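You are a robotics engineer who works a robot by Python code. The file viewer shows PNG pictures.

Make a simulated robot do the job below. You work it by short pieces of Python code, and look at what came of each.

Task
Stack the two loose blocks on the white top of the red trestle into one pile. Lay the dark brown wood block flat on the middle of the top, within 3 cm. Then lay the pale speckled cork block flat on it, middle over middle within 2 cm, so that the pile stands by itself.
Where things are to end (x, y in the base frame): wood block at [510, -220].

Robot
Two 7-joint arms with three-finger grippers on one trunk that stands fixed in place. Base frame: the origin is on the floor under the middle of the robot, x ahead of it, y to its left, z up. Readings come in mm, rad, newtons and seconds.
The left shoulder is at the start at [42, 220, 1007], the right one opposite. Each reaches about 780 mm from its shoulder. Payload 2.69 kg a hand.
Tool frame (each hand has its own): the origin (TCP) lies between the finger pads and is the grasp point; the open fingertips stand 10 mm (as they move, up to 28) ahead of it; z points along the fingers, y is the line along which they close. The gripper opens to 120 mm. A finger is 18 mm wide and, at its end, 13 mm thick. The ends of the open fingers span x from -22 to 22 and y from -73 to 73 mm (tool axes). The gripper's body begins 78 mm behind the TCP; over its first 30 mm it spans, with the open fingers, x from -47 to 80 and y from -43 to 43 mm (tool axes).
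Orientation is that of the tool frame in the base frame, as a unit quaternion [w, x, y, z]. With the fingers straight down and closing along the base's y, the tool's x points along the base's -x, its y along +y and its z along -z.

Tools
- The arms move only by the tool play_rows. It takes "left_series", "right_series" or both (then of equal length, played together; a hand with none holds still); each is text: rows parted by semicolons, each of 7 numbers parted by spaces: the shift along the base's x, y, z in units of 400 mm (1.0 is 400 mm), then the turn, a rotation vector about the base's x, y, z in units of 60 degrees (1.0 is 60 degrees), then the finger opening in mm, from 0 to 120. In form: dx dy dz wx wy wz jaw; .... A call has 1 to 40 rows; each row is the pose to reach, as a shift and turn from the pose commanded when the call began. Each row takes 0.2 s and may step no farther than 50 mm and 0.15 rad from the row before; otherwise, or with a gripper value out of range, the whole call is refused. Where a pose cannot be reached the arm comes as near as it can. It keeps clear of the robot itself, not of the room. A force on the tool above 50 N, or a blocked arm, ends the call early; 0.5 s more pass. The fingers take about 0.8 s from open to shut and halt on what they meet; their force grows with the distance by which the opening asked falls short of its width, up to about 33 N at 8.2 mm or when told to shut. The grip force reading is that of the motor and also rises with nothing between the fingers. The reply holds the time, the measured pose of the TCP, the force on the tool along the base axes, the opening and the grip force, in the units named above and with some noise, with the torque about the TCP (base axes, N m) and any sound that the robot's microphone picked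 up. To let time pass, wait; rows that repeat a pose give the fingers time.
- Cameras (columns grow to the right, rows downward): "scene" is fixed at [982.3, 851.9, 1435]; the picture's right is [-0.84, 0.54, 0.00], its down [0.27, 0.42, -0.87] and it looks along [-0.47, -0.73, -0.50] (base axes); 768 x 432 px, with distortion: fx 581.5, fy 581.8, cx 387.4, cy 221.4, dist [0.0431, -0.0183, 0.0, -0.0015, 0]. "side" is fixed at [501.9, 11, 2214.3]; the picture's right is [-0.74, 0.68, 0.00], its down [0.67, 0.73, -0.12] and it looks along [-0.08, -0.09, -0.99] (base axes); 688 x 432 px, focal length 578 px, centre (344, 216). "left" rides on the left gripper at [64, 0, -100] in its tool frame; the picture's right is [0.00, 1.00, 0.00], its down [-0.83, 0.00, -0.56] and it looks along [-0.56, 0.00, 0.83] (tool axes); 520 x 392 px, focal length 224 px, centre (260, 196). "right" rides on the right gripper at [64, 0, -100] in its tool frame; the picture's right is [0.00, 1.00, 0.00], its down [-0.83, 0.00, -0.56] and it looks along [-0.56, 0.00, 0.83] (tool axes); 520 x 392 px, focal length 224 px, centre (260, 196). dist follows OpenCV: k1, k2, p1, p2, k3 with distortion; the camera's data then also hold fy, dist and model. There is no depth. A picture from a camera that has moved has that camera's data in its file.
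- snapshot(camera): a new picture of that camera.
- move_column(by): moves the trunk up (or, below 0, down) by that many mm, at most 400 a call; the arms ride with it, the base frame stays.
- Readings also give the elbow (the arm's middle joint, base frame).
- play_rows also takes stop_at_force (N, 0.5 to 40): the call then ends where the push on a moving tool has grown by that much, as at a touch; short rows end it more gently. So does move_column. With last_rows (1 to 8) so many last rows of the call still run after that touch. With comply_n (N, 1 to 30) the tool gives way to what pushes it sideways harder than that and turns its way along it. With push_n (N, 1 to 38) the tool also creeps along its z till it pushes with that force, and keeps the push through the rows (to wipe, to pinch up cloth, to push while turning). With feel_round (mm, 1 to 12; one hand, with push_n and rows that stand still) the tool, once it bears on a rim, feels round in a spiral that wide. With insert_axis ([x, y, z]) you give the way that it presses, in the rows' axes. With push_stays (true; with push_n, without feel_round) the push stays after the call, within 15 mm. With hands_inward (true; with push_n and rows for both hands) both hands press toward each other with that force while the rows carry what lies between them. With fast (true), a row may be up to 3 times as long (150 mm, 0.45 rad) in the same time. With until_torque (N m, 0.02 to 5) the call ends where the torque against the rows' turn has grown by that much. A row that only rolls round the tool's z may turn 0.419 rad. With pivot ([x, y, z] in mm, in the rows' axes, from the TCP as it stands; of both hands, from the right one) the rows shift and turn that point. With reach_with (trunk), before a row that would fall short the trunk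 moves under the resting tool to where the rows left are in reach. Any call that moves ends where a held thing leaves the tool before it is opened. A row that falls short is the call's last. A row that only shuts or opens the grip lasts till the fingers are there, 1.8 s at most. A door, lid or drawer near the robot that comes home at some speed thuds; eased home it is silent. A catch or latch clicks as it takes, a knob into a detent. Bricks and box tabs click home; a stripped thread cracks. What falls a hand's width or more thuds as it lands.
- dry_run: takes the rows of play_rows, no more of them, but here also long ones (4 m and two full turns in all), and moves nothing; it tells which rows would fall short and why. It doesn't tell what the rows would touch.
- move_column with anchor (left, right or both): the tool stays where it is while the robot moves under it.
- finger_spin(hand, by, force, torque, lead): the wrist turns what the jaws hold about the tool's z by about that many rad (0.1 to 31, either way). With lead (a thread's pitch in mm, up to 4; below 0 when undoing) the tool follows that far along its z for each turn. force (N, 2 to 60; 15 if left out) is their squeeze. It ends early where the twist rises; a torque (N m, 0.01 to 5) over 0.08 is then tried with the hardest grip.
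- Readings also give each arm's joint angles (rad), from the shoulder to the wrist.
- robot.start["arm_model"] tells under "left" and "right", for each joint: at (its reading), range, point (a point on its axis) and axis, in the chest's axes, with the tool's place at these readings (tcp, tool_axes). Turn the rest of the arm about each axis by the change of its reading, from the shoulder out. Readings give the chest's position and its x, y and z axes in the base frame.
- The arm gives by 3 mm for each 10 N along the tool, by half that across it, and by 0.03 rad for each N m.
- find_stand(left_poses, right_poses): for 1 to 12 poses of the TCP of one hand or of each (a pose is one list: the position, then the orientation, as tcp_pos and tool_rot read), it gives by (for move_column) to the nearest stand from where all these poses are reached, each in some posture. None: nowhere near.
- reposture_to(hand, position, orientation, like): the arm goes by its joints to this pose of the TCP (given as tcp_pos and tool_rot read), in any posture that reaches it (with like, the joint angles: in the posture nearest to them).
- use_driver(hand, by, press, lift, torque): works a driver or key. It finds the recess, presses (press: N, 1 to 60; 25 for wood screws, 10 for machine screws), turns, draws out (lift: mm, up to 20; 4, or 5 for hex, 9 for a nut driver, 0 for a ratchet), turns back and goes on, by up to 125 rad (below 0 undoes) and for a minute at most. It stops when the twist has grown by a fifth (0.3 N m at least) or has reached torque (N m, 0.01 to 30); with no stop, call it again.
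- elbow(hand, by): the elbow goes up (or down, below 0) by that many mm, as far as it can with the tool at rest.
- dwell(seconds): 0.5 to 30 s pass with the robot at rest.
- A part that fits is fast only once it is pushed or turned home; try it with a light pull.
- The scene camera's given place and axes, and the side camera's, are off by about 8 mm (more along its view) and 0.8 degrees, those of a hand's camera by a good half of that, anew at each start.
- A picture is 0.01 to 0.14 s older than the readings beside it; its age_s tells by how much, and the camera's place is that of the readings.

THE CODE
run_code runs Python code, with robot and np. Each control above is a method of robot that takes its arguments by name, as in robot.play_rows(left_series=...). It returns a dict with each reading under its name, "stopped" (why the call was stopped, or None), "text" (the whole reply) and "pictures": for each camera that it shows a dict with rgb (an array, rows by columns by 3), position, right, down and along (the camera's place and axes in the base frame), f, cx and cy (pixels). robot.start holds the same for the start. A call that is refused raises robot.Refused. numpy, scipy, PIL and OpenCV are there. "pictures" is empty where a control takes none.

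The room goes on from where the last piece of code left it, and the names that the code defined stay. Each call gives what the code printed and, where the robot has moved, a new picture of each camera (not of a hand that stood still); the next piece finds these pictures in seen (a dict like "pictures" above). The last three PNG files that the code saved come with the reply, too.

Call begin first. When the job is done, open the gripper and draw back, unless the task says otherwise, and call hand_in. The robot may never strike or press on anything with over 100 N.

Request:
begin()

```text
The code runs in /workdir/runs/start0.
time: 0.0
left_tcp_pos: [393.3, 104.6, 1035.3]
left_tool_rot: [0.0, -0.001, 1.0, -0.001]
left_contact_force: [1.1, 0.0, 0.3]
left_wrist_torque: [-0.04, 0.01, 0.01]
left_grip_width: 120.1
left_gripper_force: 0.1
left_joint angles: [2.96, 0.356, 0.991, 1.522, -0.658, -1.562, 0.874]
left_elbow: [205.0, 298.9, 1235.9]
right_tcp_pos: [434.4, -184.6, 1001.9]
right_tool_rot: [0.0, -0.001, 1.0, 0.0]
right_contact_force: [-0.2, -0.7, -0.1]
right_wrist_torque: [-0.03, 0.0, 0.01]
right_grip_width: 119.7
right_gripper_force: 0.0
right_joint angles: [2.758, 0.578, 1.103, 1.504, 2.215, 1.648, -2.349]
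right_elbow: [231.5, -358.5, 1181.8]
trunk travel left (down, up): [-375.0, 63.0]
chest position: [23.8, -0.3, 1015.8]
chest axes: [[0.9264, 0.0, -0.3764], [0.0, 1.0, 0.0], [0.3764, 0.0, 0.9264]]
at 0 s; pictures: scene, right, left, side
```

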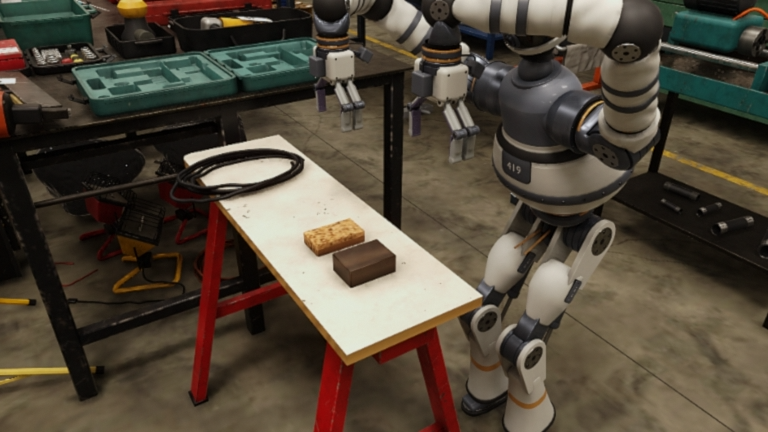

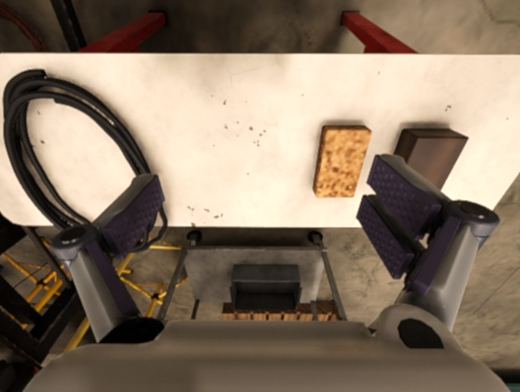

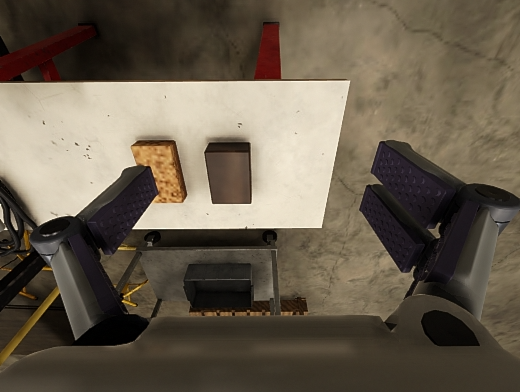

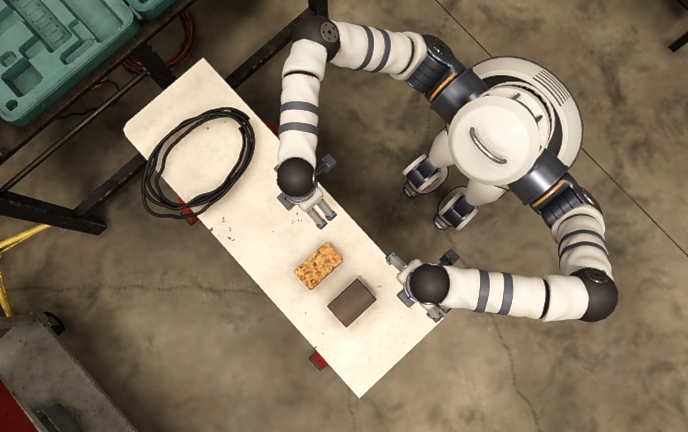

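```python
from PIL import Image
import cv2
S=robot.start
print(S.keys())
for k,p in S['pictures'].items():
    print(k,{a:(b if a!='rgb' else b.shape) for a,b in p.items()})
print(S['arm_model'])
def crop(p,box,s,name):
    im=Image.fromarray(p['rgb']).crop(box)
    im=im.resize((im.width*s,im.height*s),Image.BICUBIC); im.save(name)
P=S['pictures']
crop(P['scene'],(280,195,420,305),7,'a.png')
crop(P['left'],(110,120,280,220),6,'b.png')
crop(P['side'],(275,225,395,345),7,'c.png')
```

```text
dict_keys(['stopped', 'text', 'time', 'left_tcp_pos', 'left_tool_rot', 'left_contact_force', 'left_wrist_torque', 'left_grip_width', 'left_gripper_force', 'left_joint angles', 'left_elbow', 'right_tcp_pos', 'right_tool_rot', 'right_contact_force', 'right_wrist_torque', 'right_grip_width', 'right_gripper_force', 'right_joint angles', 'right_elbow', 'trunk travel left (down, up)', 'chest position', 'chest axes', 'pictures', 'arm_model'])
scene {'position': array([ 982.3,  851.9, 1435. ]), 'right': array([-0.8427,  0.5384,  0.    ]), 'down': array([ 0.2667,  0.4174, -0.8687]), 'along': array([-0.4677, -0.732 , -0.4954]), 'f': 581.5, 'cx': 387.4, 'cy': 221.4, 'fy': 581.8, 'dist': array([ 0.0431, -0.0183,  0.    , -0.0015,  0.    ]), 'model': 'radial', 'age_s': 0.127, 'rgb': (432, 768, 3)}
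right {'position': array([ 368.8, -183.3, 1101. ]), 'right': array([-3.7e-03,  1.0e+00, -3.0e-04]), 'down': array([0.8315, 0.0033, 0.5554]), 'along': array([ 0.5554,  0.0018, -0.8315]), 'f': 223.6, 'cx': 260.0, 'cy': 196.0, 'age_s': 0.134, 'rgb': (392, 520, 3)}
left {'position': array([ 328.7,  105.5, 1136.1]), 'right': array([3.7e-03, 1.0e+00, 1.0e-04]), 'down': array([ 0.8316, -0.0032,  0.5554]), 'along': array([ 0.5554, -0.0019, -0.8316]), 'f': 223.6, 'cx': 260.0, 'cy': 196.0, 'age_s': 0.133, 'rgb': (392, 520, 3)}
side {'position': array([ 501.9,   11. , 2214.3]), 'right': array([-0.7357,  0.6773,  0.    ]), 'down': array([ 0.6721,  0.73  , -0.124 ]), 'along': array([-0.084 , -0.0912, -0.9923]), 'f': 578.0, 'cx': 344.0, 'cy': 216.0, 'age_s': 0.123, 'rgb': (432, 688, 3)}
{'left': {'at': [2.96008, 0.35675, 0.99222, 1.52193, -0.65781, -1.56155, 0.87389], 'range': [[-1.15192, 2.96706], [-0.40143, 2.56563], [-2.56563, 2.56563], [0.03491, 2.51327], [-2.86234, 2.86234], [-2.00713, 2.00713], [-3.00197, 3.00197]], 'point': [[20.0, 154.2, 0.0], [20.0, 220.2, 0.0], [34.8, 250.7, 80.5], [86.0, 299.7, 273.7], [141.4, 244.7, 319.6], [250.8, 104.6, 362.3], [271.5, 104.6, 311.4]], 'axis': [[0.0, -1.0, 0.0], [-0.9836, 0.0, 0.1806], [-0.1692, -0.3492, -0.9216], [0.789, 0.5125, -0.339], [-0.5982, 0.7665, -0.2335], [-0.7101, -0.6422, -0.2889], [-0.377, 0.0001, 0.9262]], 'slides': [False, False, False, False, False, False, False], 'tcp': [333.9, 104.6, 158.2], 'tool_axes': [[-0.9262, -0.0004, -0.3769], [-0.0003, 1.0, -0.0003], [0.377, -0.0001, -0.9262]]}, 'right': {'at': [2.75814, 0.57718, 1.10287, 1.50378, 2.21412, 1.64707, -2.34921], 'range': [[-1.15192, 2.96706], [-0.40143, 2.56563], [-2.56563, 2.56563], [0.03491, 2.51327], [-2.86234, 2.86234], [-2.00713, 2.00713], [-3.00197, 3.00197]],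 'point': [[20.0, -154.2, 0.0], [20.0, -220.2, 0.0], [47.4, -267.9, 67.9], [128.3, -358.0, 234.3], [189.4, -313.7, 284.5], [302.7, -184.0, 345.6], [323.4, -184.0, 294.7]], 'axis': [[0.0, -1.0, 0.0], [0.9274, 0.0, -0.3741], [0.3135, -0.5457, 0.7771], [-0.7357, 0.3779, 0.5621], [0.6201, 0.7097, 0.3344], [-0.6594, 0.7024, -0.2681], [0.3766, 0.0, -0.9264]], 'slides': [False, False, False, False, False, False, False], 'tcp': [385.7, -184.0, 141.4], 'tool_axes': [[-0.9264, 0.0002, -0.3766], [0.0002, 1.0, 0.0001], [0.3766, 0.0, -0.9264]]}}
at 0 s; pictures: a.png, b.png, c.png
```

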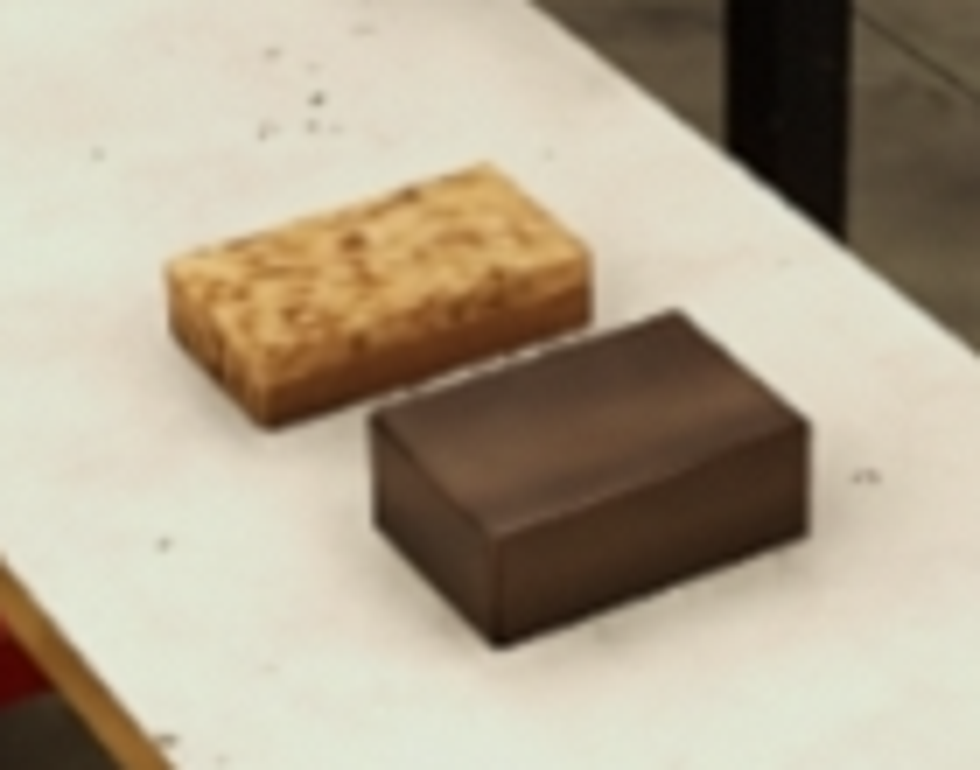

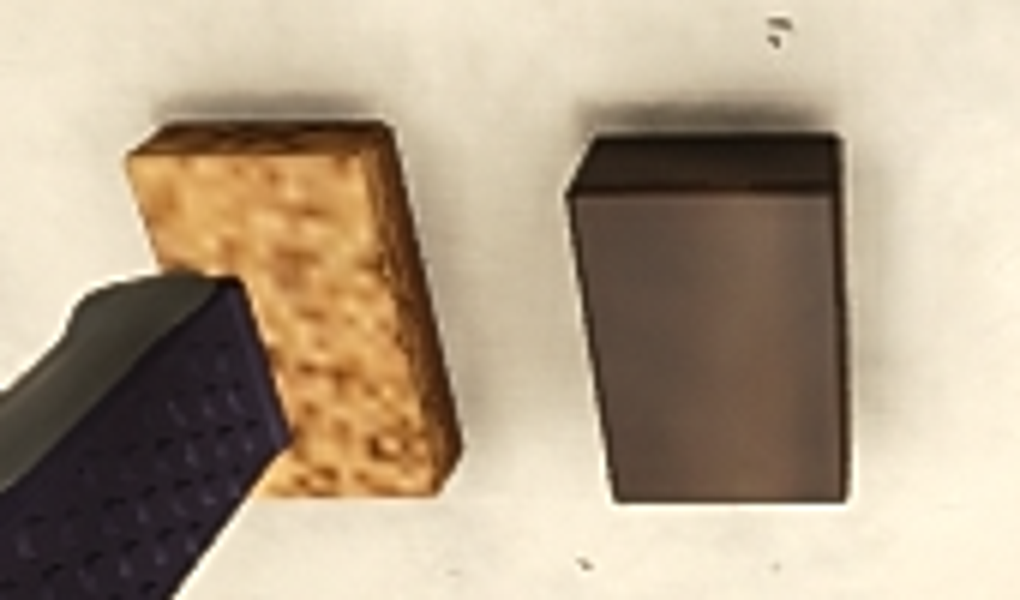

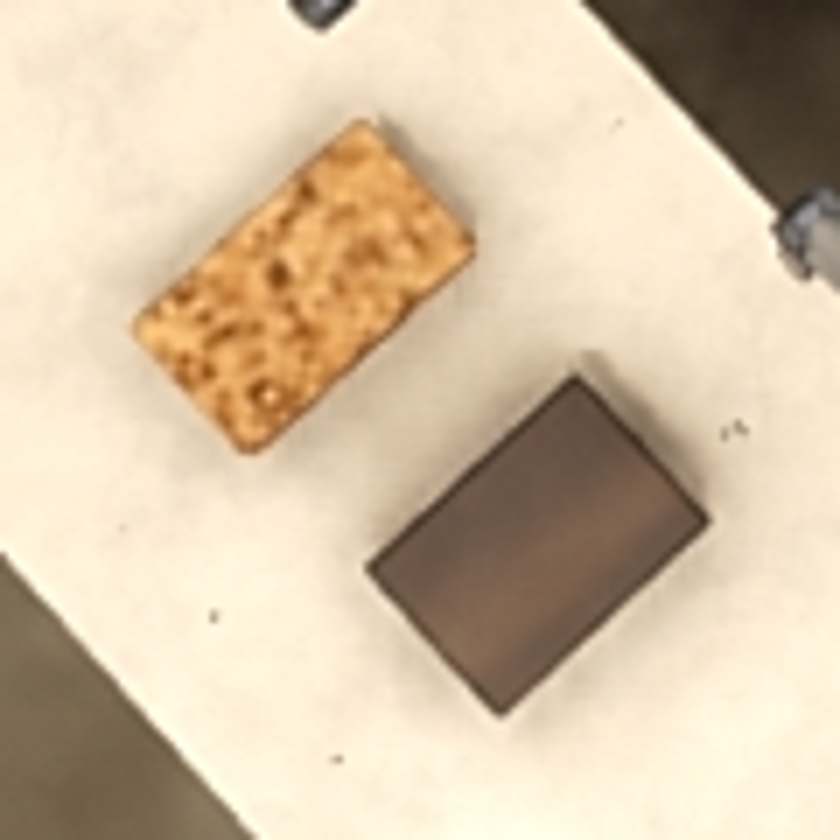

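```python
def ray(p,u,v):
    fy=p.get('fy',p['f'])
    if 'dist' in p:
        K=np.array([[p['f'],0,p['cx']],[0,fy,p['cy']],[0,0,1.]])
        x,y=cv2.undistortPoints(np.array([[[u,v]]],float),K,np.array(p['dist']))[0,0]
    else: x,y=(u-p['cx'])/p['f'],(v-p['cy'])/fy
    d=p['along']+x*p['right']+y*p['down']
    return np.array(p['position']),d/np.linalg.norm(d)
def onz(p,u,v,z):
    o,d=ray(p,u,v); return o+d*(z-o[2])/d[2]
def tri(obs):
    A=np.zeros((3,3));b=np.zeros(3);R=[ray(*o) for o in obs]
    for o,d in R:
        M=np.eye(3)-np.outer(d,d);A+=M;b+=M@o
    x=np.linalg.solve(A,b)
    return x.round(1),[round(float(np.linalg.norm(np.cross(x-o,d))),1) for o,d in R]
def proj(p,X):
    d=np.array(X)-p['position'];x,y=d@p['right']/(d@p['along']),d@p['down']/(d@p['along'])
    if 'dist' in p:
        k1,k2,p1,p2,k3=p['dist'];r=x*x+y*y;k=1+k1*r+k2*r*r
        x,y=x*k+2*p1*x*y+p2*(r+2*x*x),y*k+p1*(r+2*y*y)+2*p2*x*y
    return p['cx']+p['f']*x,p['cy']+p.get('fy',p['f'])*y
sc=lambda u,v:(P['scene'],280+u/7,195+v/7)
le=lambda u,v:(P['left'],110+u/6,120+v/6)
si=lambda u,v:(P['side'],275+u/7,225+v/7)
ri=lambda u,v:(P['right'],u,v)
print('wood')
for o in [[sc(678,310),le(568,195),si(577,373)],[sc(810,422),le(838,193),si(711,520)],[sc(497,535),le(848,502),si(501,717)],[sc(370,415),le(615,502),si(365,568)]]: print(tri(o))
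print('bottom', tri([sc(808,535),le(838,133)]))
print('cork')
for o in [[sc(487,162),le(127,155),si(364,117),ri(323,125)],[sc(592,252),le(365,153),si(477,247),ri(367,129)],[sc(268,385),le(438,497),si(250,457),ri(353,197)],[sc(165,265),si(131,327),ri(314,196)]]: print(tri(o))
print('bottom', tri([sc(592,322),le(390,122)]), tri([sc(270,432),le(463,450)]))
print('table')
print(tri([(P['scene'],482,296),(P['left'],350,80)]))
print(tri([(P['scene'],346,356),(P['left'],322,228),(P['side'],360,398)]))
print(tri([(P['scene'],279,135),(P['side'],204,58)]))
print(tri([(P['scene'],183,156),(P['side'],122,128)]))
```

```text
wood
(array([463.5,  16.1, 828.3]), [9.2, 9.1, 1.3])
(array([463.2,  83.3, 828.6]), [8.4, 8.7, 0.9])
(array([560.2,  83.1, 825.4]), [9.5, 9.4, 0.5])
(array([561. ,  15.1, 824.4]), [10.4, 9.9, 1.0])
bottom (array([462.5,  82.5, 790.7]), [8.7, 8.7])
cork
(array([ 456.8, -101.1,  813.9]), [14.0, 10.6, 1.8, 5.2])
(array([458.2, -41.1, 812.8]), [11.5, 11.3, 1.4, 3.5])
(array([566.3, -38.8, 809.6]), [9.0, 6.0, 2.2, 2.8])
(array([ 565.9, -102.5,  817.7]), [10.1, 3.0, 7.4])
bottom (array([459.4, -38.4, 793. ]), [10.6, 10.6]) (array([566.6, -39.7, 789.7]), [10.5, 10.5])
table
(array([371.4, 226.3, 790.3]), [5.2, 5.2])
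(array([652.5, 229.3, 783.5]), [9.3, 8.1, 1.7])
(array([ 379.6, -658.4,  812.7]), [9.6, 9.6])
(array([ 652.2, -662.4,  806.8]), [11.7, 11.7])
at 0 s; pictures: none, as the robot has not moved
```

```python
from scipy.spatial.transform import Rotation as Rot
last=S
def q2R(q): return Rot.from_quat([q[1],q[2],q[3],q[0]])
DOWN=q2R([0,0,1,0])
def rows(d,rv=(0,0,0),jaw=120,step=30,hold=0,n=None):
    d=np.array(d,float);rv=np.array(rv,float)
    n=n or int(max(1,np.ceil(np.linalg.norm(d)/step),np.ceil(np.linalg.norm(rv)/0.1)))
    R=[]
    for i in list(range(1,n+1))+[n]*hold:
        t=i/n
        R.append(' '.join('%.5f'%v for v in list(d*t/400)+list(rv*t/(np.pi/3)))+' %.1f'%jaw)
    return '; '.join(R)
def show(r,h='right'):
    print('stop:',r['stopped'],'| t',r['time'],'| pos',r[h+'_tcp_pos'],'rot',r[h+'_tool_rot'],'F',r[h+'_contact_force'],'T',r[h+'_wrist_torque'],'w',r[h+'_grip_width'],'gf',r[h+'_gripper_force'],'elbow',r[h+'_elbow'],'j',r[h+'_joint angles'])
print(robot.dry_run(left_series=rows([-30,230,0]))['text'])
print(robot.dry_run(right_series=rows([70,130,-20]))['text'])
```

```text
every row is in reach
every row is in reach
at 0 s; pictures: scene, side
```

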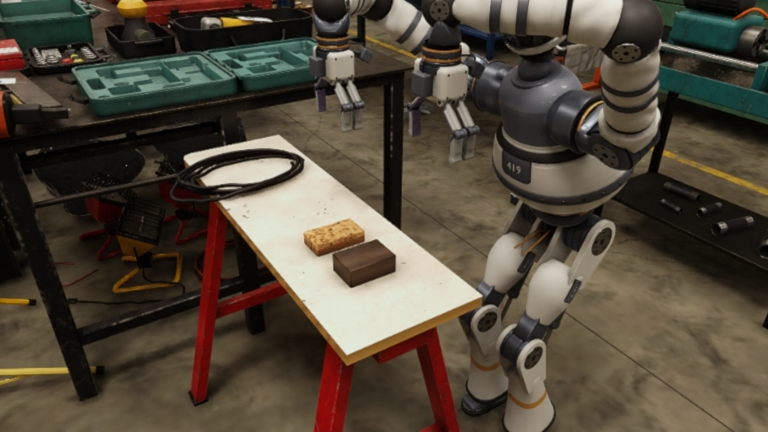

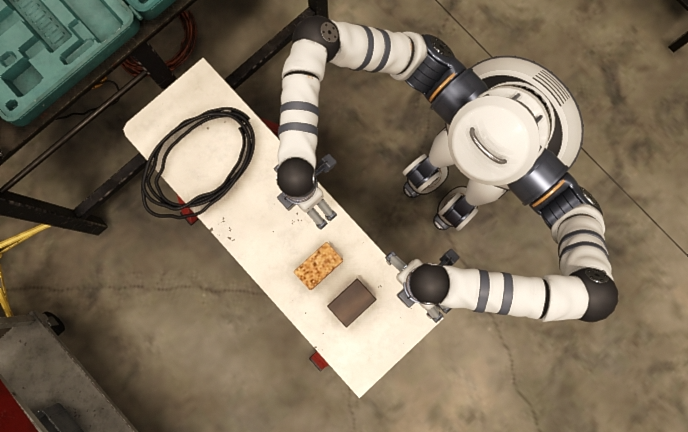

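```python
r=robot.play_rows(left_series=rows([-30,230,0])); show(r,'left')
last=r
def go(p,jaw=120,h='right',R=None,step=30,hold=0,dry=False,**kw):
    global last
    d=np.array(p,float)-np.array(last[h+'_tcp_pos'])
    rv=((R if R is not None else DOWN)*q2R(last[h+'_tool_rot']).inv()).as_rotvec()
    s=rows(d,rv,jaw,step,hold)
    if dry:
        print(robot.dry_run(**{h+'_series':s})['text']);return
    last=robot.play_rows(**{h+'_series':s},**kw); show(last,h); return last
go([500,49,930],dry=True)
go([512,49,805],dry=True)
r=go([500,49,930])
```

```text
stop: None | t 2.1 | pos [363.0, 335.5, 1035.8] rot [0.001, 0.0, 1.0, -0.002] F [-0.3, -1.0, 0.0] T [-0.01, -0.02, -0.01] w 120.1 gf 0.0 elbow [149.9, 455.6, 1142.1] j [2.916, 1.033, 1.15, 1.655, -1.058, -1.951, 0.62]
every row is in reach
every row is in reach
stop: None | t 4.4 | pos [499.8, 50.9, 928.5] rot [-0.002, 0.001, 1.0, -0.001] F [0.3, 0.8, 0.1] T [0.0, 0.02, -0.02] w 119.7 gf 0.0 elbow [297.5, -126.8, 1112.7] j [2.381, -0.239, 1.175, 0.627, 2.211, 1.642, -2.339]
at 4 s; pictures: scene, right, left, side
```

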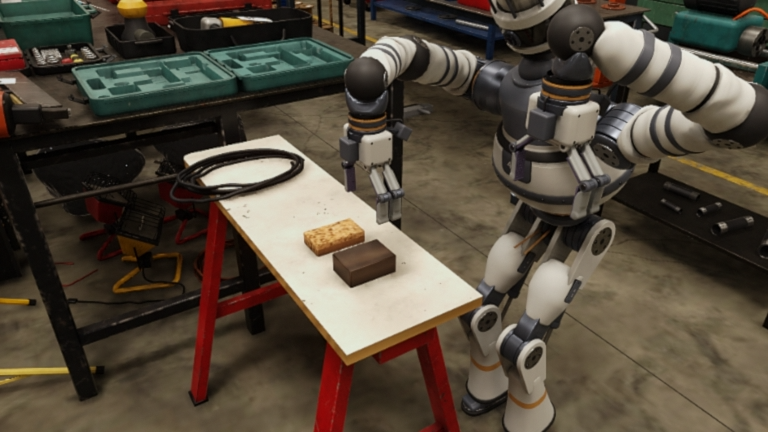

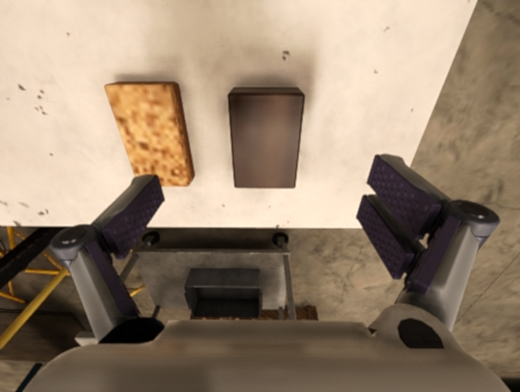

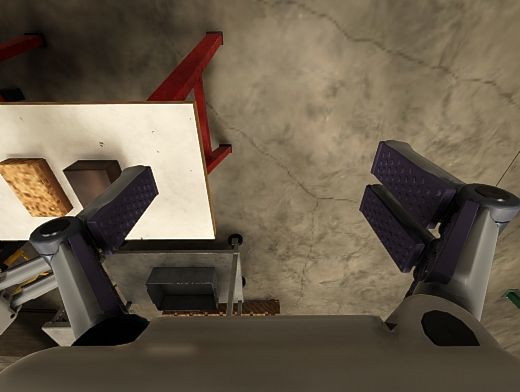

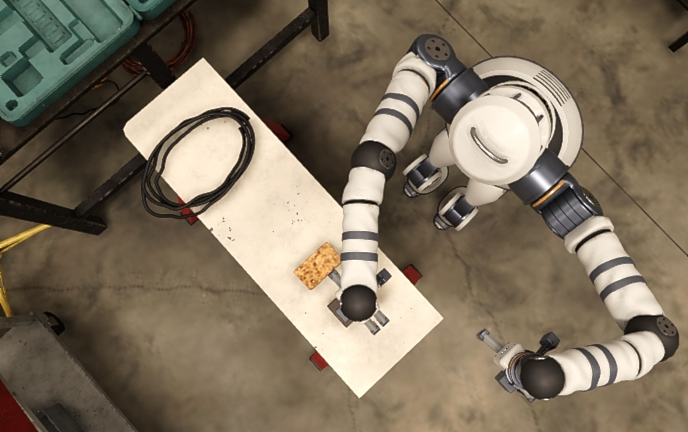

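```python
P1=dict(seen)
print({a:b for a,b in P1['right'].items() if a!='rgb'})
crop(P1['right'],(95,70,315,200),5,'a.png')
crop(P['right'],(305,115,475,205),6,'b.png')
```

```text
{'position': array([ 433.6,   50. , 1028.5]), 'right': array([-0.0036,  1.    , -0.0026]), 'down': array([0.8337, 0.0044, 0.5522]), 'along': array([ 5.522e-01, -2.000e-04, -8.337e-01]), 'f': 223.6, 'cx': 260.0, 'cy': 196.0, 'age_s': 0.132}
at 4 s; pictures: a.png, b.png
```

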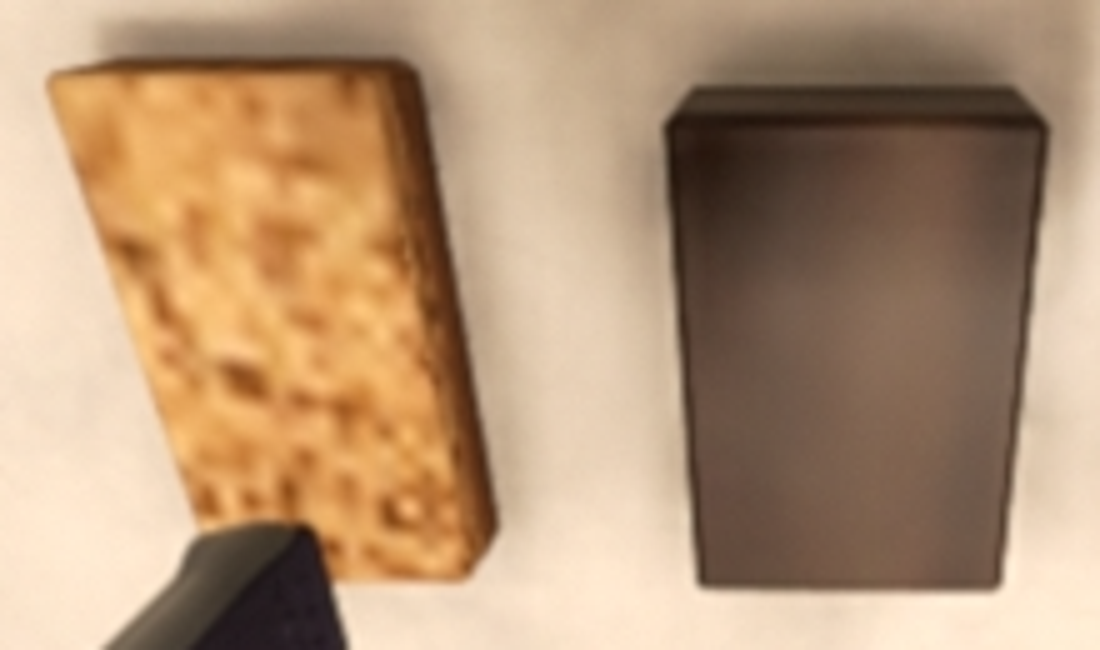

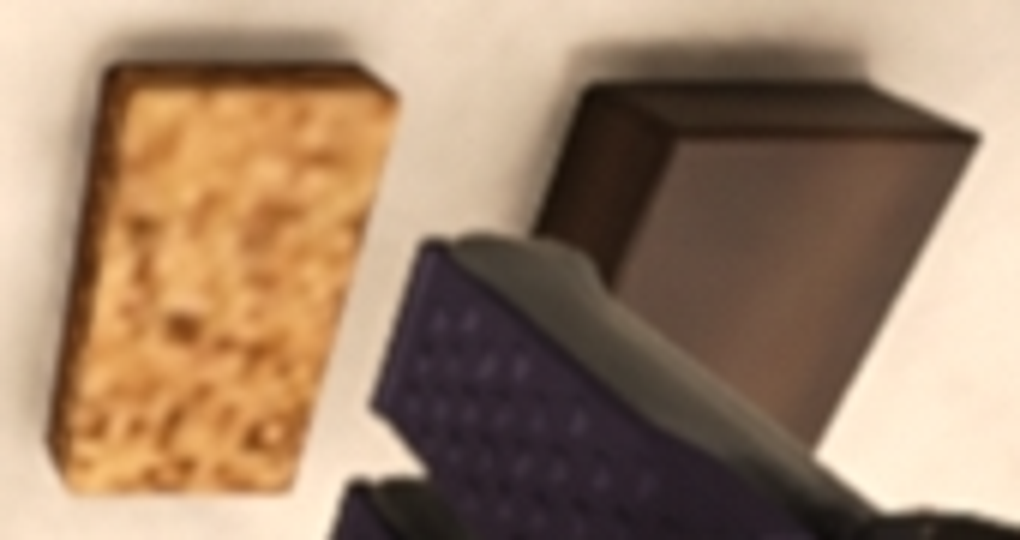

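```python
r0=lambda u,v:(P['right'],305+u/6,115+v/6)
r1=lambda u,v:(P1['right'],95+u/5,70+v/5)
print('wood top')
print(tri([r0(675,135),r1(666,124)]), tri([r0(675,135),r1(666,124),le(568,195)]))
print(tri([r0(982,135),r1(1049,124)]), tri([r0(982,135),r1(1049,124),le(838,193)]))
print('wood bottom')
print(tri([r0(590,85),r1(695,88)]),tri([r0(866,85),r1(1014,88)]))
print('cork top')
print(tri([r0(128,90),r1(46,78)]),tri([r0(402,92),r1(385,78)]),tri([r0(293,494),r1(468,582)]))
print('cork bottom')
print(tri([r0(360,63),r1(414,60)]),tri([r0(110,63),r1(105,60)]))
for z in (826,830):
    W=np.array([onz(*r1(u,v),z) for u,v in [(666,124),(1049,124),(1001,589),(699,587)]]);print(W.round(1),W.mean(0))
```

```text
wood top
(array([467.2,  21.9, 816.6]), [0.8, 0.8]) (array([465.7,  21.4, 816. ]), [1.1, 2.3, 3.1])
(array([467. ,  89. , 816.1]), [0.7, 0.7]) (array([466. ,  89.5, 814.2]), [1.2, 2.0, 2.9])
wood bottom
(array([467. ,  23.3, 779.9]), [0.2, 0.2]) (array([466.2,  87.3, 782.3]), [0.4, 0.4])
cork top
(array([462.5, -93.7, 801.1]), [0.6, 0.6]) (array([462.6, -31.7, 800.3]), [0.3, 0.3]) (array([568. , -33.1, 805.8]), [0.1, 0.1])
cork bottom
(array([462.2, -32.8, 778.9]), [0.2, 0.2]) (array([461.9, -93.2, 781.6]), [0.4, 0.4])
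[[466.4  23.  826. ]
 [466.1  87.  826. ]
 [557.1  87.2 826. ]
 [556.9  23.2 826. ]] [511.63816195  55.11365772 826.        ]
[[465.7  23.5 830. ]
 [465.5  86.3 830. ]
 [554.7  86.5 830. ]
 [554.5  23.7 830. ]] [510.09666739  55.0126472  830.        ]
at 4 s; pictures: none, as the robot has not moved
```

```python
r=go([510,-200,900],jaw=62)
r=go([510,-200,830],jaw=62,hold=2)
P2={'right':r['pictures'].get('right')}
r=go([510,-200,790],jaw=62,step=2,stop_at_force=2.5)
print(r['text'])
touch=r
```

```text
stop: None | t 6.7 | pos [508.2, -200.8, 899.7] rot [0.003, 0.0, 1.0, 0.002] F [-0.7, 0.4, -0.4] T [-0.01, 0.01, -0.01] w 61.5 gf 0.1 elbow [278.3, -339.3, 1134.0] j [2.522, 0.508, 1.012, 1.306, 2.105, 1.463, -2.51]
stop: None | t 7.9 | pos [512.4, -200.4, 830.3] rot [-0.001, 0.0, 1.0, -0.002] F [0.5, 0.0, 0.3] T [0.02, 0.02, 0.02] w 61.5 gf 0.1 elbow [286.7, -345.2, 1103.8] j [2.407, 0.515, 0.977, 1.36, 2.035, 1.326, -2.471]
stop: stopped in row 15 (right hand): the force on the tool changed by as much as was asked; the commanded pose now lies on the row's line, as far along as the tool got | t 11.5 | pos [511.5, -199.3, 804.9] rot [-0.001, 0.0, 1.0, -0.001] F [-0.1, 0.3, 0.1] T [0.0, -0.04, -0.01] w 61.5 gf 0.1 elbow [291.1, -341.3, 1093.0] j [2.363, 0.517, 0.963, 1.375, 2.007, 1.276, -2.457]
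time: 11.5
left_tcp_pos: [363.1, 335.4, 1036.0]
left_tool_rot: [-0.001, 0.0, 1.0, 0.0]
left_contact_force: [0.5, 0.4, -0.6]
left_wrist_torque: [-0.02, 0.01, 0.01]
left_grip_width: 120.1
left_gripper_force: 0.0
left_joint angles: [2.932, 1.026, 1.155, 1.646, -1.054, -1.963, 0.62]
left_elbow: [150.8, 457.2, 1140.0]
right_tcp_pos: [511.5, -199.3, 804.9]
right_tool_rot: [-0.001, 0.0, 1.0, -0.001]
right_contact_force: [-0.1, 0.3, 0.1]
right_wrist_torque: [0.0, -0.04, -0.01]
right_grip_width: 61.5
right_gripper_force: 0.1
right_joint angles: [2.363, 0.517, 0.963, 1.375, 2.007, 1.276, -2.457]
right_elbow: [291.1, -341.3, 1093.0]
right joints allow a turn about the tool's z of: [5.934, -0.524]
trunk travel left (down, up): [-373.0, 65.0]
chest position: [24.5, 0.4, 1012.8]
chest axes: [[0.9241, 0.0, -0.3822], [0.0, 1.0, 0.0], [0.3822, 0.0, 0.9241]]
stopped in row 15 (right hand): the force on the tool changed by as much as was asked; the commanded pose now lies on the row's line, as far along as the tool got
at 11 s; pictures: scene, right, side
```

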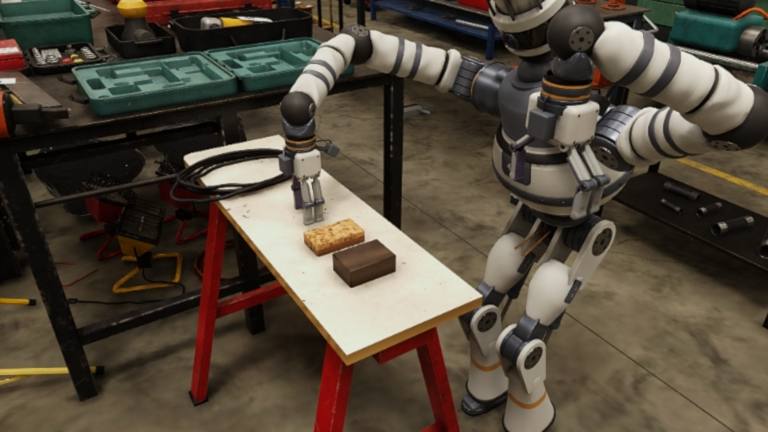

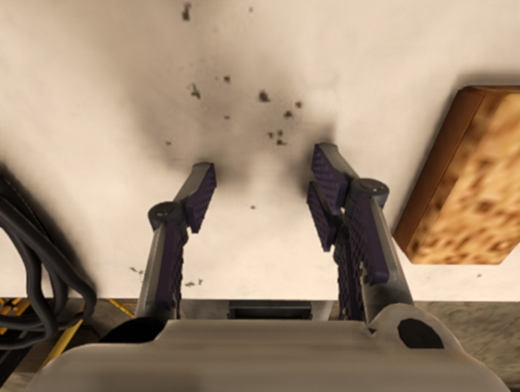

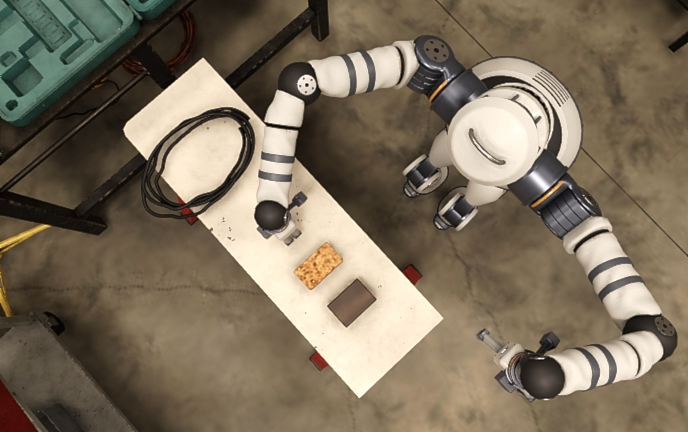

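```python
P3=dict(seen)
W=np.array([onz(*r1(u,v),816) for u,v in [(666,124),(1049,124),(1001,589),(699,587)]]);print(W.round(1),W.mean(0))
r=go([511,-199,890],jaw=62)
r=go([514,52,890],jaw=98)
r=go([514,52,850],jaw=98,step=15,hold=1)
```

```text
[[468.   21.7 816. ]
 [467.7  88.8 816. ]
 [563.2  89.1 816. ]
 [563.   21.9 816. ]] [515.49189834  55.36618403 816.        ]
stop: None | t 12.5 | pos [509.8, -198.1, 890.7] rot [0.001, 0.0, 1.0, 0.0] F [0.3, 1.3, -0.2] T [0.0, 0.03, -0.03] w 61.5 gf 0.0 elbow [282.0, -344.8, 1129.5] j [2.494, 0.51, 1.03, 1.311, 2.08, 1.459, -2.496]
stop: None | t 14.9 | pos [514.0, 51.5, 888.9] rot [-0.001, 0.0, 1.0, 0.0] F [-0.5, 0.0, 0.7] T [-0.03, -0.02, 0.01] w 97.5 gf 0.0 elbow [303.5, -120.8, 1092.0] j [2.29, -0.262, 1.154, 0.571, 2.169, 1.59, -2.372]
stop: None | t 15.8 | pos [514.4, 50.4, 849.5] rot [0.0, 0.001, 1.0, 0.001] F [0.2, 0.4, 0.1] T [0.02, -0.02, 0.02] w 97.5 gf 0.1 elbow [311.9, -127.7, 1075.7] j [2.238, -0.23, 1.134, 0.667, 2.136, 1.496, -2.328]
at 16 s; pictures: scene, right, side
```

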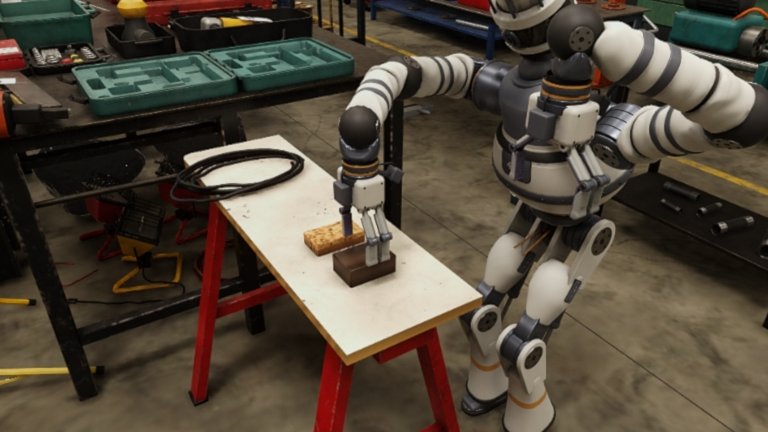

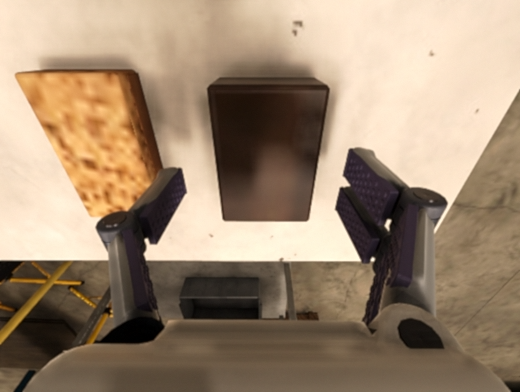

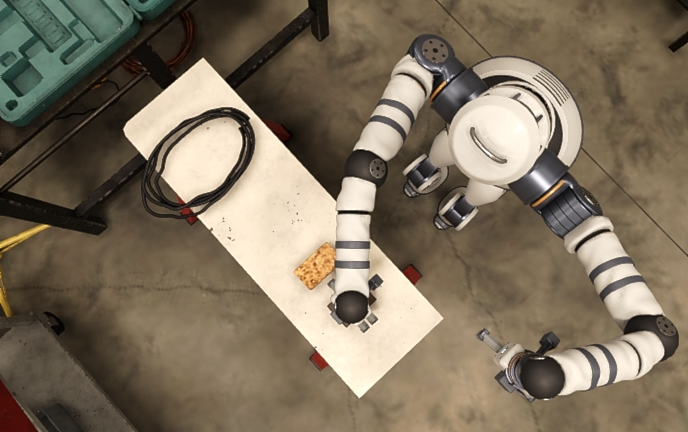

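```python
P4=dict(seen)
W=np.array([onz(P4['right'],u,v,816) for u,v in [(207.5,87),(329.5,86),(309,221),(223,220.5)]]);print(W.round(1),W.mean(0))
r=go([514,51,811],jaw=98,step=5,stop_at_force=5)
if not r['stopped']:
    last=r=robot.play_rows(right_series='; '.join('0 0 0 0 0 0 %d'%j for j in (85,75,66,55,50,50,50)));show(r)
```

```text
[[466.8  24.1 816. ]
 [466.   90.5 816. ]
 [561.4  91.4 816. ]
 [561.1  24.3 816. ]] [513.81357446  57.57542851 816.        ]
stop: None | t 17.8 | pos [513.1, 50.7, 812.2] rot [0.0, 0.0, 1.0, 0.001] F [0.0, 0.6, -1.5] T [0.01, -0.02, -0.03] w 97.5 gf 0.0 elbow [315.8, -134.7, 1057.4] j [2.178, -0.216, 1.112, 0.716, 2.103, 1.421, -2.302]
stop: None | t 20.4 | pos [513.9, 51.1, 813.9] rot [0.001, 0.001, 1.0, 0.002] F [0.0, -0.8, 0.3] T [0.0, 0.1, 0.04] w 70.0 gf 32.6 elbow [315.8, -134.7, 1057.4] j [2.178, -0.218, 1.112, 0.716, 2.101, 1.419, -2.3]
at 20 s; pictures: scene, right, side
```

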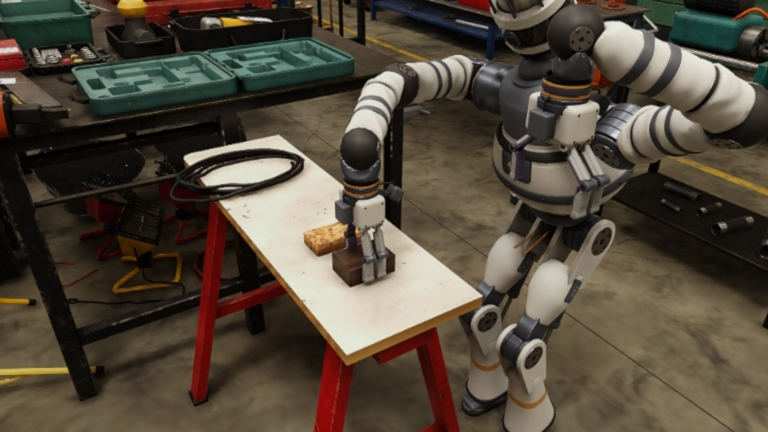

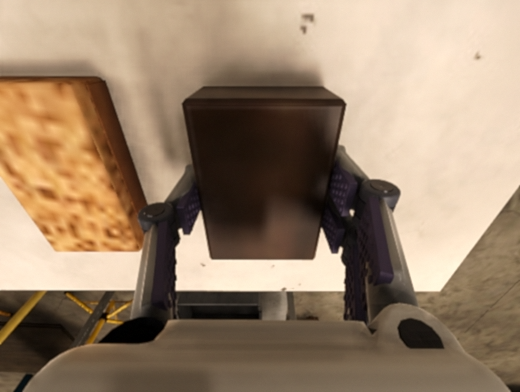

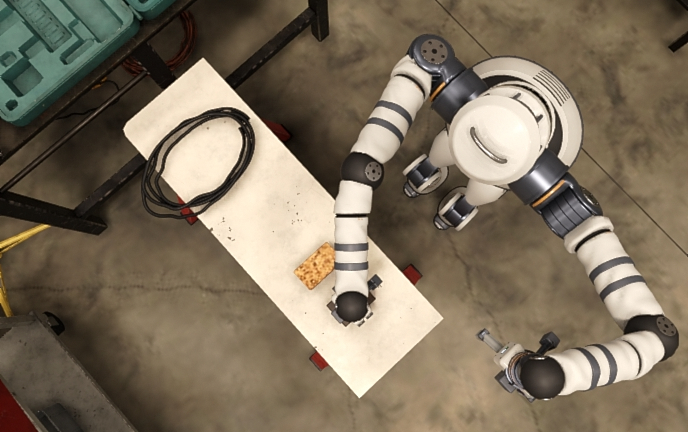

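```python
P5=dict(seen)
r=go([514,51,885],jaw=50,step=15,hold=2)
if r['right_grip_width']>60 and not r['stopped']:
    r=go([510,-220,885],jaw=50,step=22,hold=1)
    r=go([510,-220,830],jaw=50,step=15,hold=2)
```

```text
stop: stopped in row 7 (right hand): the held thing left the tool; the commanded pose is now the measured one | t 22.4 | pos [514.4, 51.7, 884.0] rot [-0.001, -0.001, 1.0, -0.001] F [-0.4, 0.4, -0.3] T [-0.01, -0.02, 0.0] w 50.6 gf 0.0 elbow [306.9, -117.1, 1083.6] j [2.271, -0.271, 1.175, 0.553, 2.135, 1.597, -2.374]
at 22 s; pictures: scene, right, side
```

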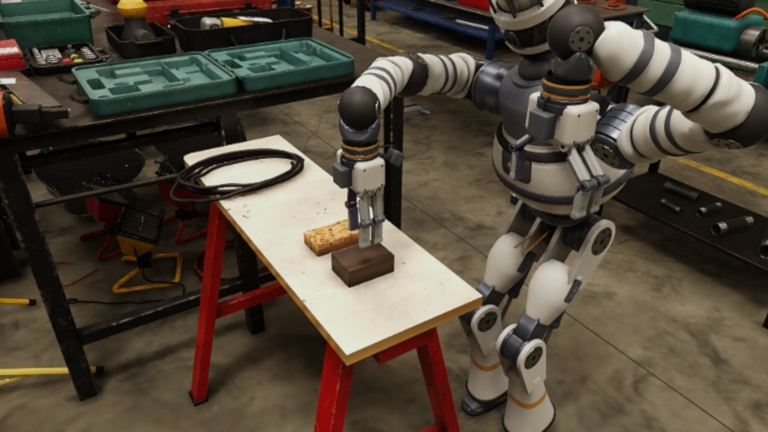

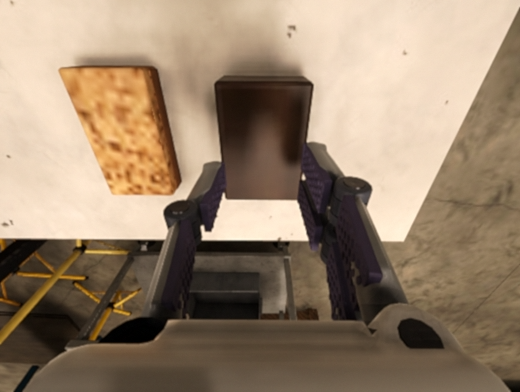

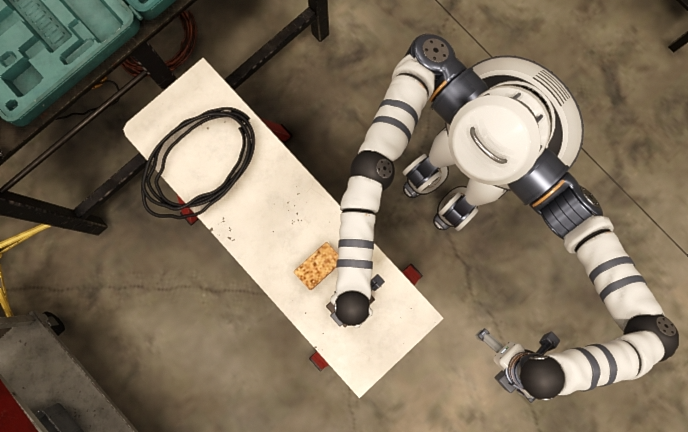

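```python
print(r['text'])
P6=dict(seen)
crop(P5['scene'],(300,190,420,300),8,'a.png')
crop(P5['right'],(130,70,410,320),4,'b.png')
crop(P6['scene'],(300,190,420,300),8,'c.png')
W=np.array([onz(P6['right'],u,v,816) for u,v in [(215,81),(313,82),(298,200),(225,199)]]);print(W.round(1),W.mean(0))
```

```text
time: 22.4
left_tcp_pos: [363.2, 335.4, 1035.9]
left_tool_rot: [-0.001, 0.0, 1.0, 0.0]
left_contact_force: [-0.2, 0.3, -0.2]
left_mean force: [-0.15, -0.14, -0.02]
left_wrist_torque: [-0.01, 0.02, -0.01]
left_grip_width: 120.1
left_gripper_force: 0.1
left_joint angles: [2.918, 1.03, 1.148, 1.653, -1.058, -1.953, 0.62]
left_elbow: [151.2, 458.6, 1143.1]
right_tcp_pos: [514.4, 51.7, 884.0]
right_tool_rot: [-0.001, -0.001, 1.0, -0.001]
right_contact_force: [-0.4, 0.4, -0.3]
right_mean force: [0.52, -0.28, 0.07]
right_wrist_torque: [-0.01, -0.02, 0.0]
right_grip_width: 50.6
right_gripper_force: 0.0
right_joint angles: [2.271, -0.271, 1.175, 0.553, 2.135, 1.597, -2.374]
right_elbow: [306.9, -117.1, 1083.6]
right joints allow a turn about the tool's z of: [4.538, -0.524]
trunk travel left (down, up): [-376.0, 62.0]
chest position: [22.1, -0.1, 1015.6]
chest axes: [[0.9276, 0.0, -0.3736], [0.0, 1.0, 0.0], [0.3736, 0.0, 0.9276]]
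stopped in row 7 (right hand): the held thing left the tool; the commanded pose is now the measured one
[[469.9  21.5 816. ]
 [470.1  87.7 816. ]
 [567.1  87.3 816. ]
 [566.5  20.4 816. ]] [518.3913301   54.24187454 816.        ]
at 22 s; pictures: a.png, b.png, c.png
```

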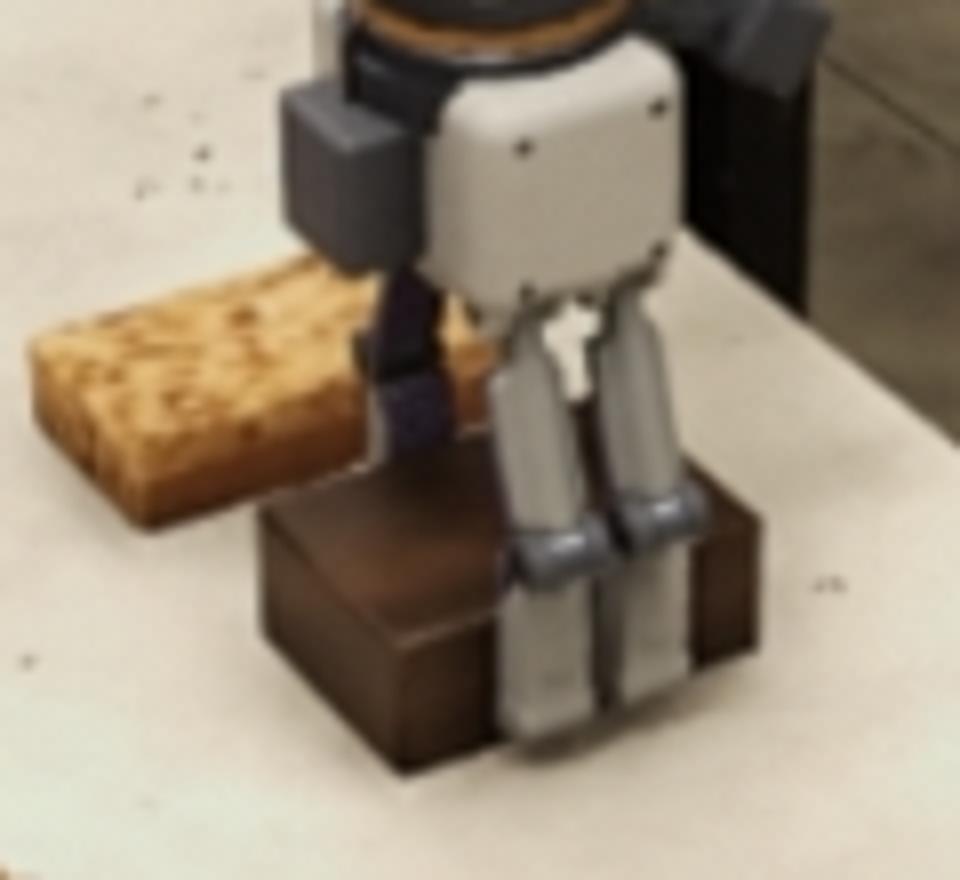

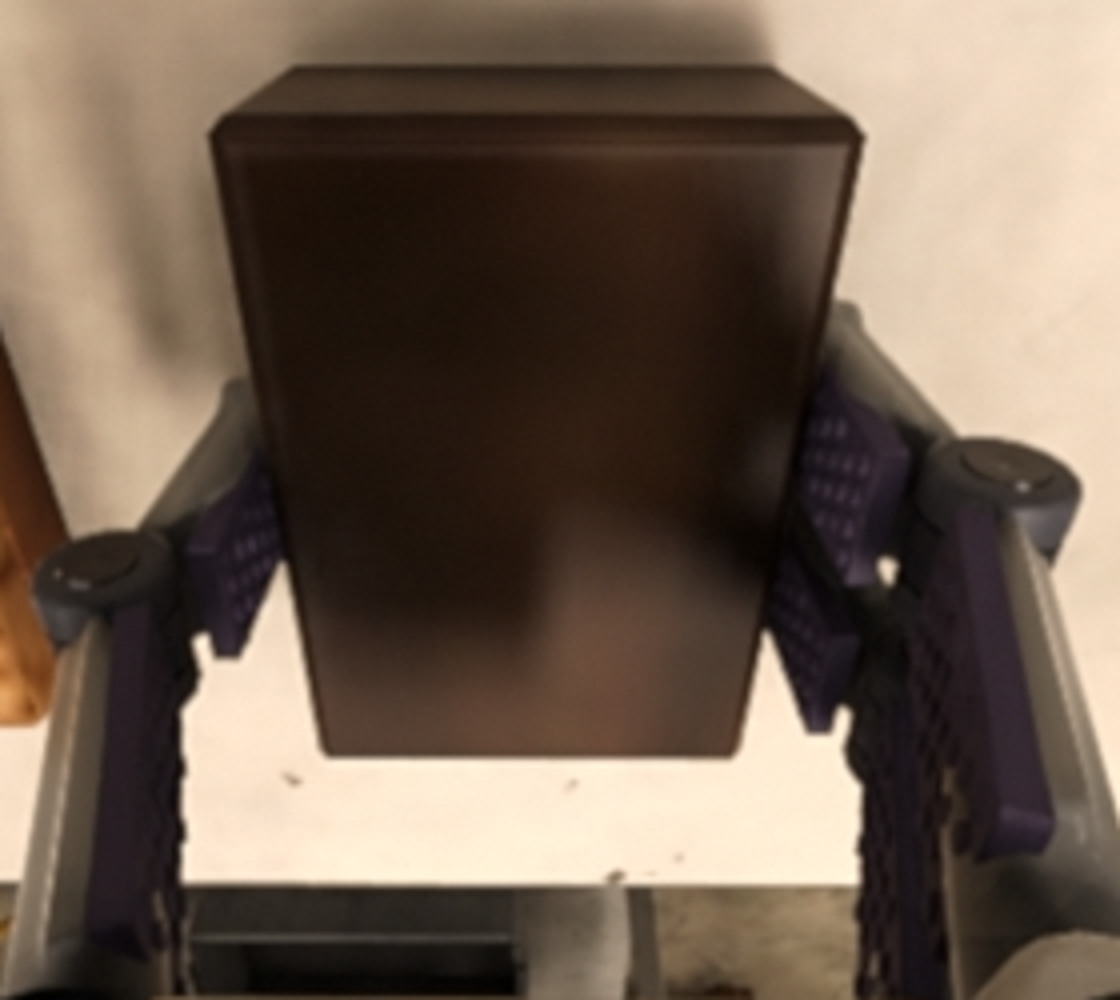

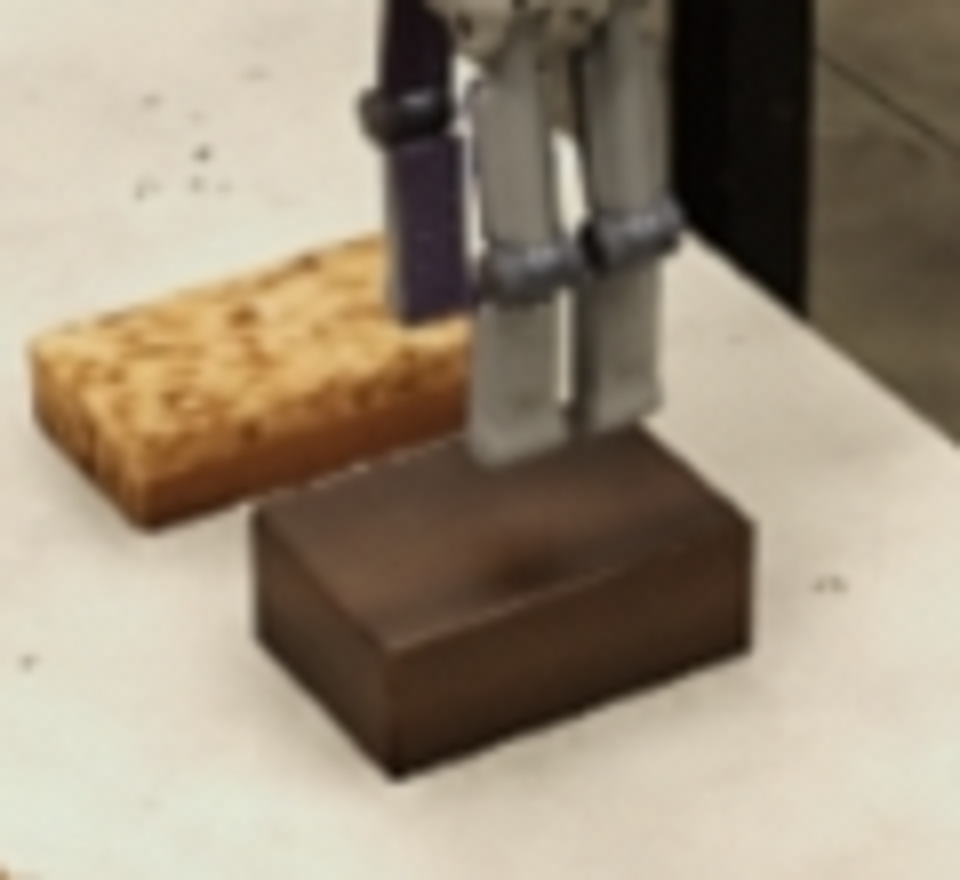

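```python
r=go([516,50,884],jaw=98,hold=3)
r=go([516,50,835],jaw=98,step=15)
r=go([516,50,807.5],jaw=98,step=4,stop_at_force=5)
last=r=robot.play_rows(right_series='; '.join('0 0 0 0 0 0 %d'%j for j in (85,76,72,66,60,40,0,0,0)));show(r)
d=robot.dwell(1.0);print(d['right_contact_force'],d.get('right_mean force'),d['right_tcp_pos'],d['right_grip_width'])
G0=robot.snapshot('right')['pictures']['right']
last=r=robot.play_rows(right_series=rows([0,0,6],jaw=0,step=1,hold=3));show(r);print(r.get('right_mean force'))
G1=robot.snapshot('right')['pictures']['right']
for i in range(3):
    last=d=robot.dwell(1.0);print(d['stopped'],d['right_contact_force'],d.get('right_mean force'),d['right_wrist_torque'],d['right_tcp_pos'],d['right_grip_width'],d['right_gripper_force'])
G2=robot.snapshot('right')['pictures']['right']
Image.fromarray(np.hstack([g['rgb'][60:320,140:400] for g in (G0,G1,G2)])).resize((1560,520),Image.BICUBIC).save('a.png')
```

```text
stop: None | t 23.5 | pos [516.5, 49.3, 884.1] rot [-0.001, -0.001, 1.0, -0.001] F [0.0, 1.0, -0.9] T [-0.02, -0.01, -0.01] w 97.7 gf 0.0 elbow [306.5, -119.3, 1081.6] j [2.269, -0.271, 1.175, 0.545, 2.133, 1.599, -2.381]
stop: None | t 24.7 | pos [516.5, 50.4, 834.0] rot [-0.002, -0.001, 1.0, -0.001] F [-0.7, 0.4, -0.2] T [0.01, -0.02, -0.01] w 97.7 gf 0.1 elbow [311.7, -129.6, 1063.1] j [2.197, -0.232, 1.148, 0.658, 2.094, 1.487, -2.327]
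stop: None | t 26.7 | pos [515.0, 50.7, 809.2] rot [0.0, 0.003, 1.0, 0.0] F [0.1, -0.2, -0.2] T [0.01, 0.0, 0.01] w 97.7 gf 0.2 elbow [316.6, -133.5, 1052.8] j [2.159, -0.218, 1.134, 0.702, 2.072, 1.429, -2.299]
stop: None | t 29.8 | pos [515.2, 50.7, 809.4] rot [0.001, 0.003, 1.0, 0.001] F [-0.8, 0.3, 0.8] T [0.06, -0.04, 0.04] w 69.8 gf 32.4 elbow [318.7, -134.8, 1053.3] j [2.161, -0.213, 1.136, 0.709, 2.07, 1.426, -2.297]
Traceback (most recent call last):
  File "code12", line 6, in <module>
    d=robot.dwell(1.0);print(d['right_contact_force'],d.get('right_mean force'),d['right_tcp_pos'],d['right_grip_width'])
TypeError: Robot.__getattr__.<locals>.call() takes 0 positional arguments but 1 was given
at 30 s; pictures: scene, right, side
```

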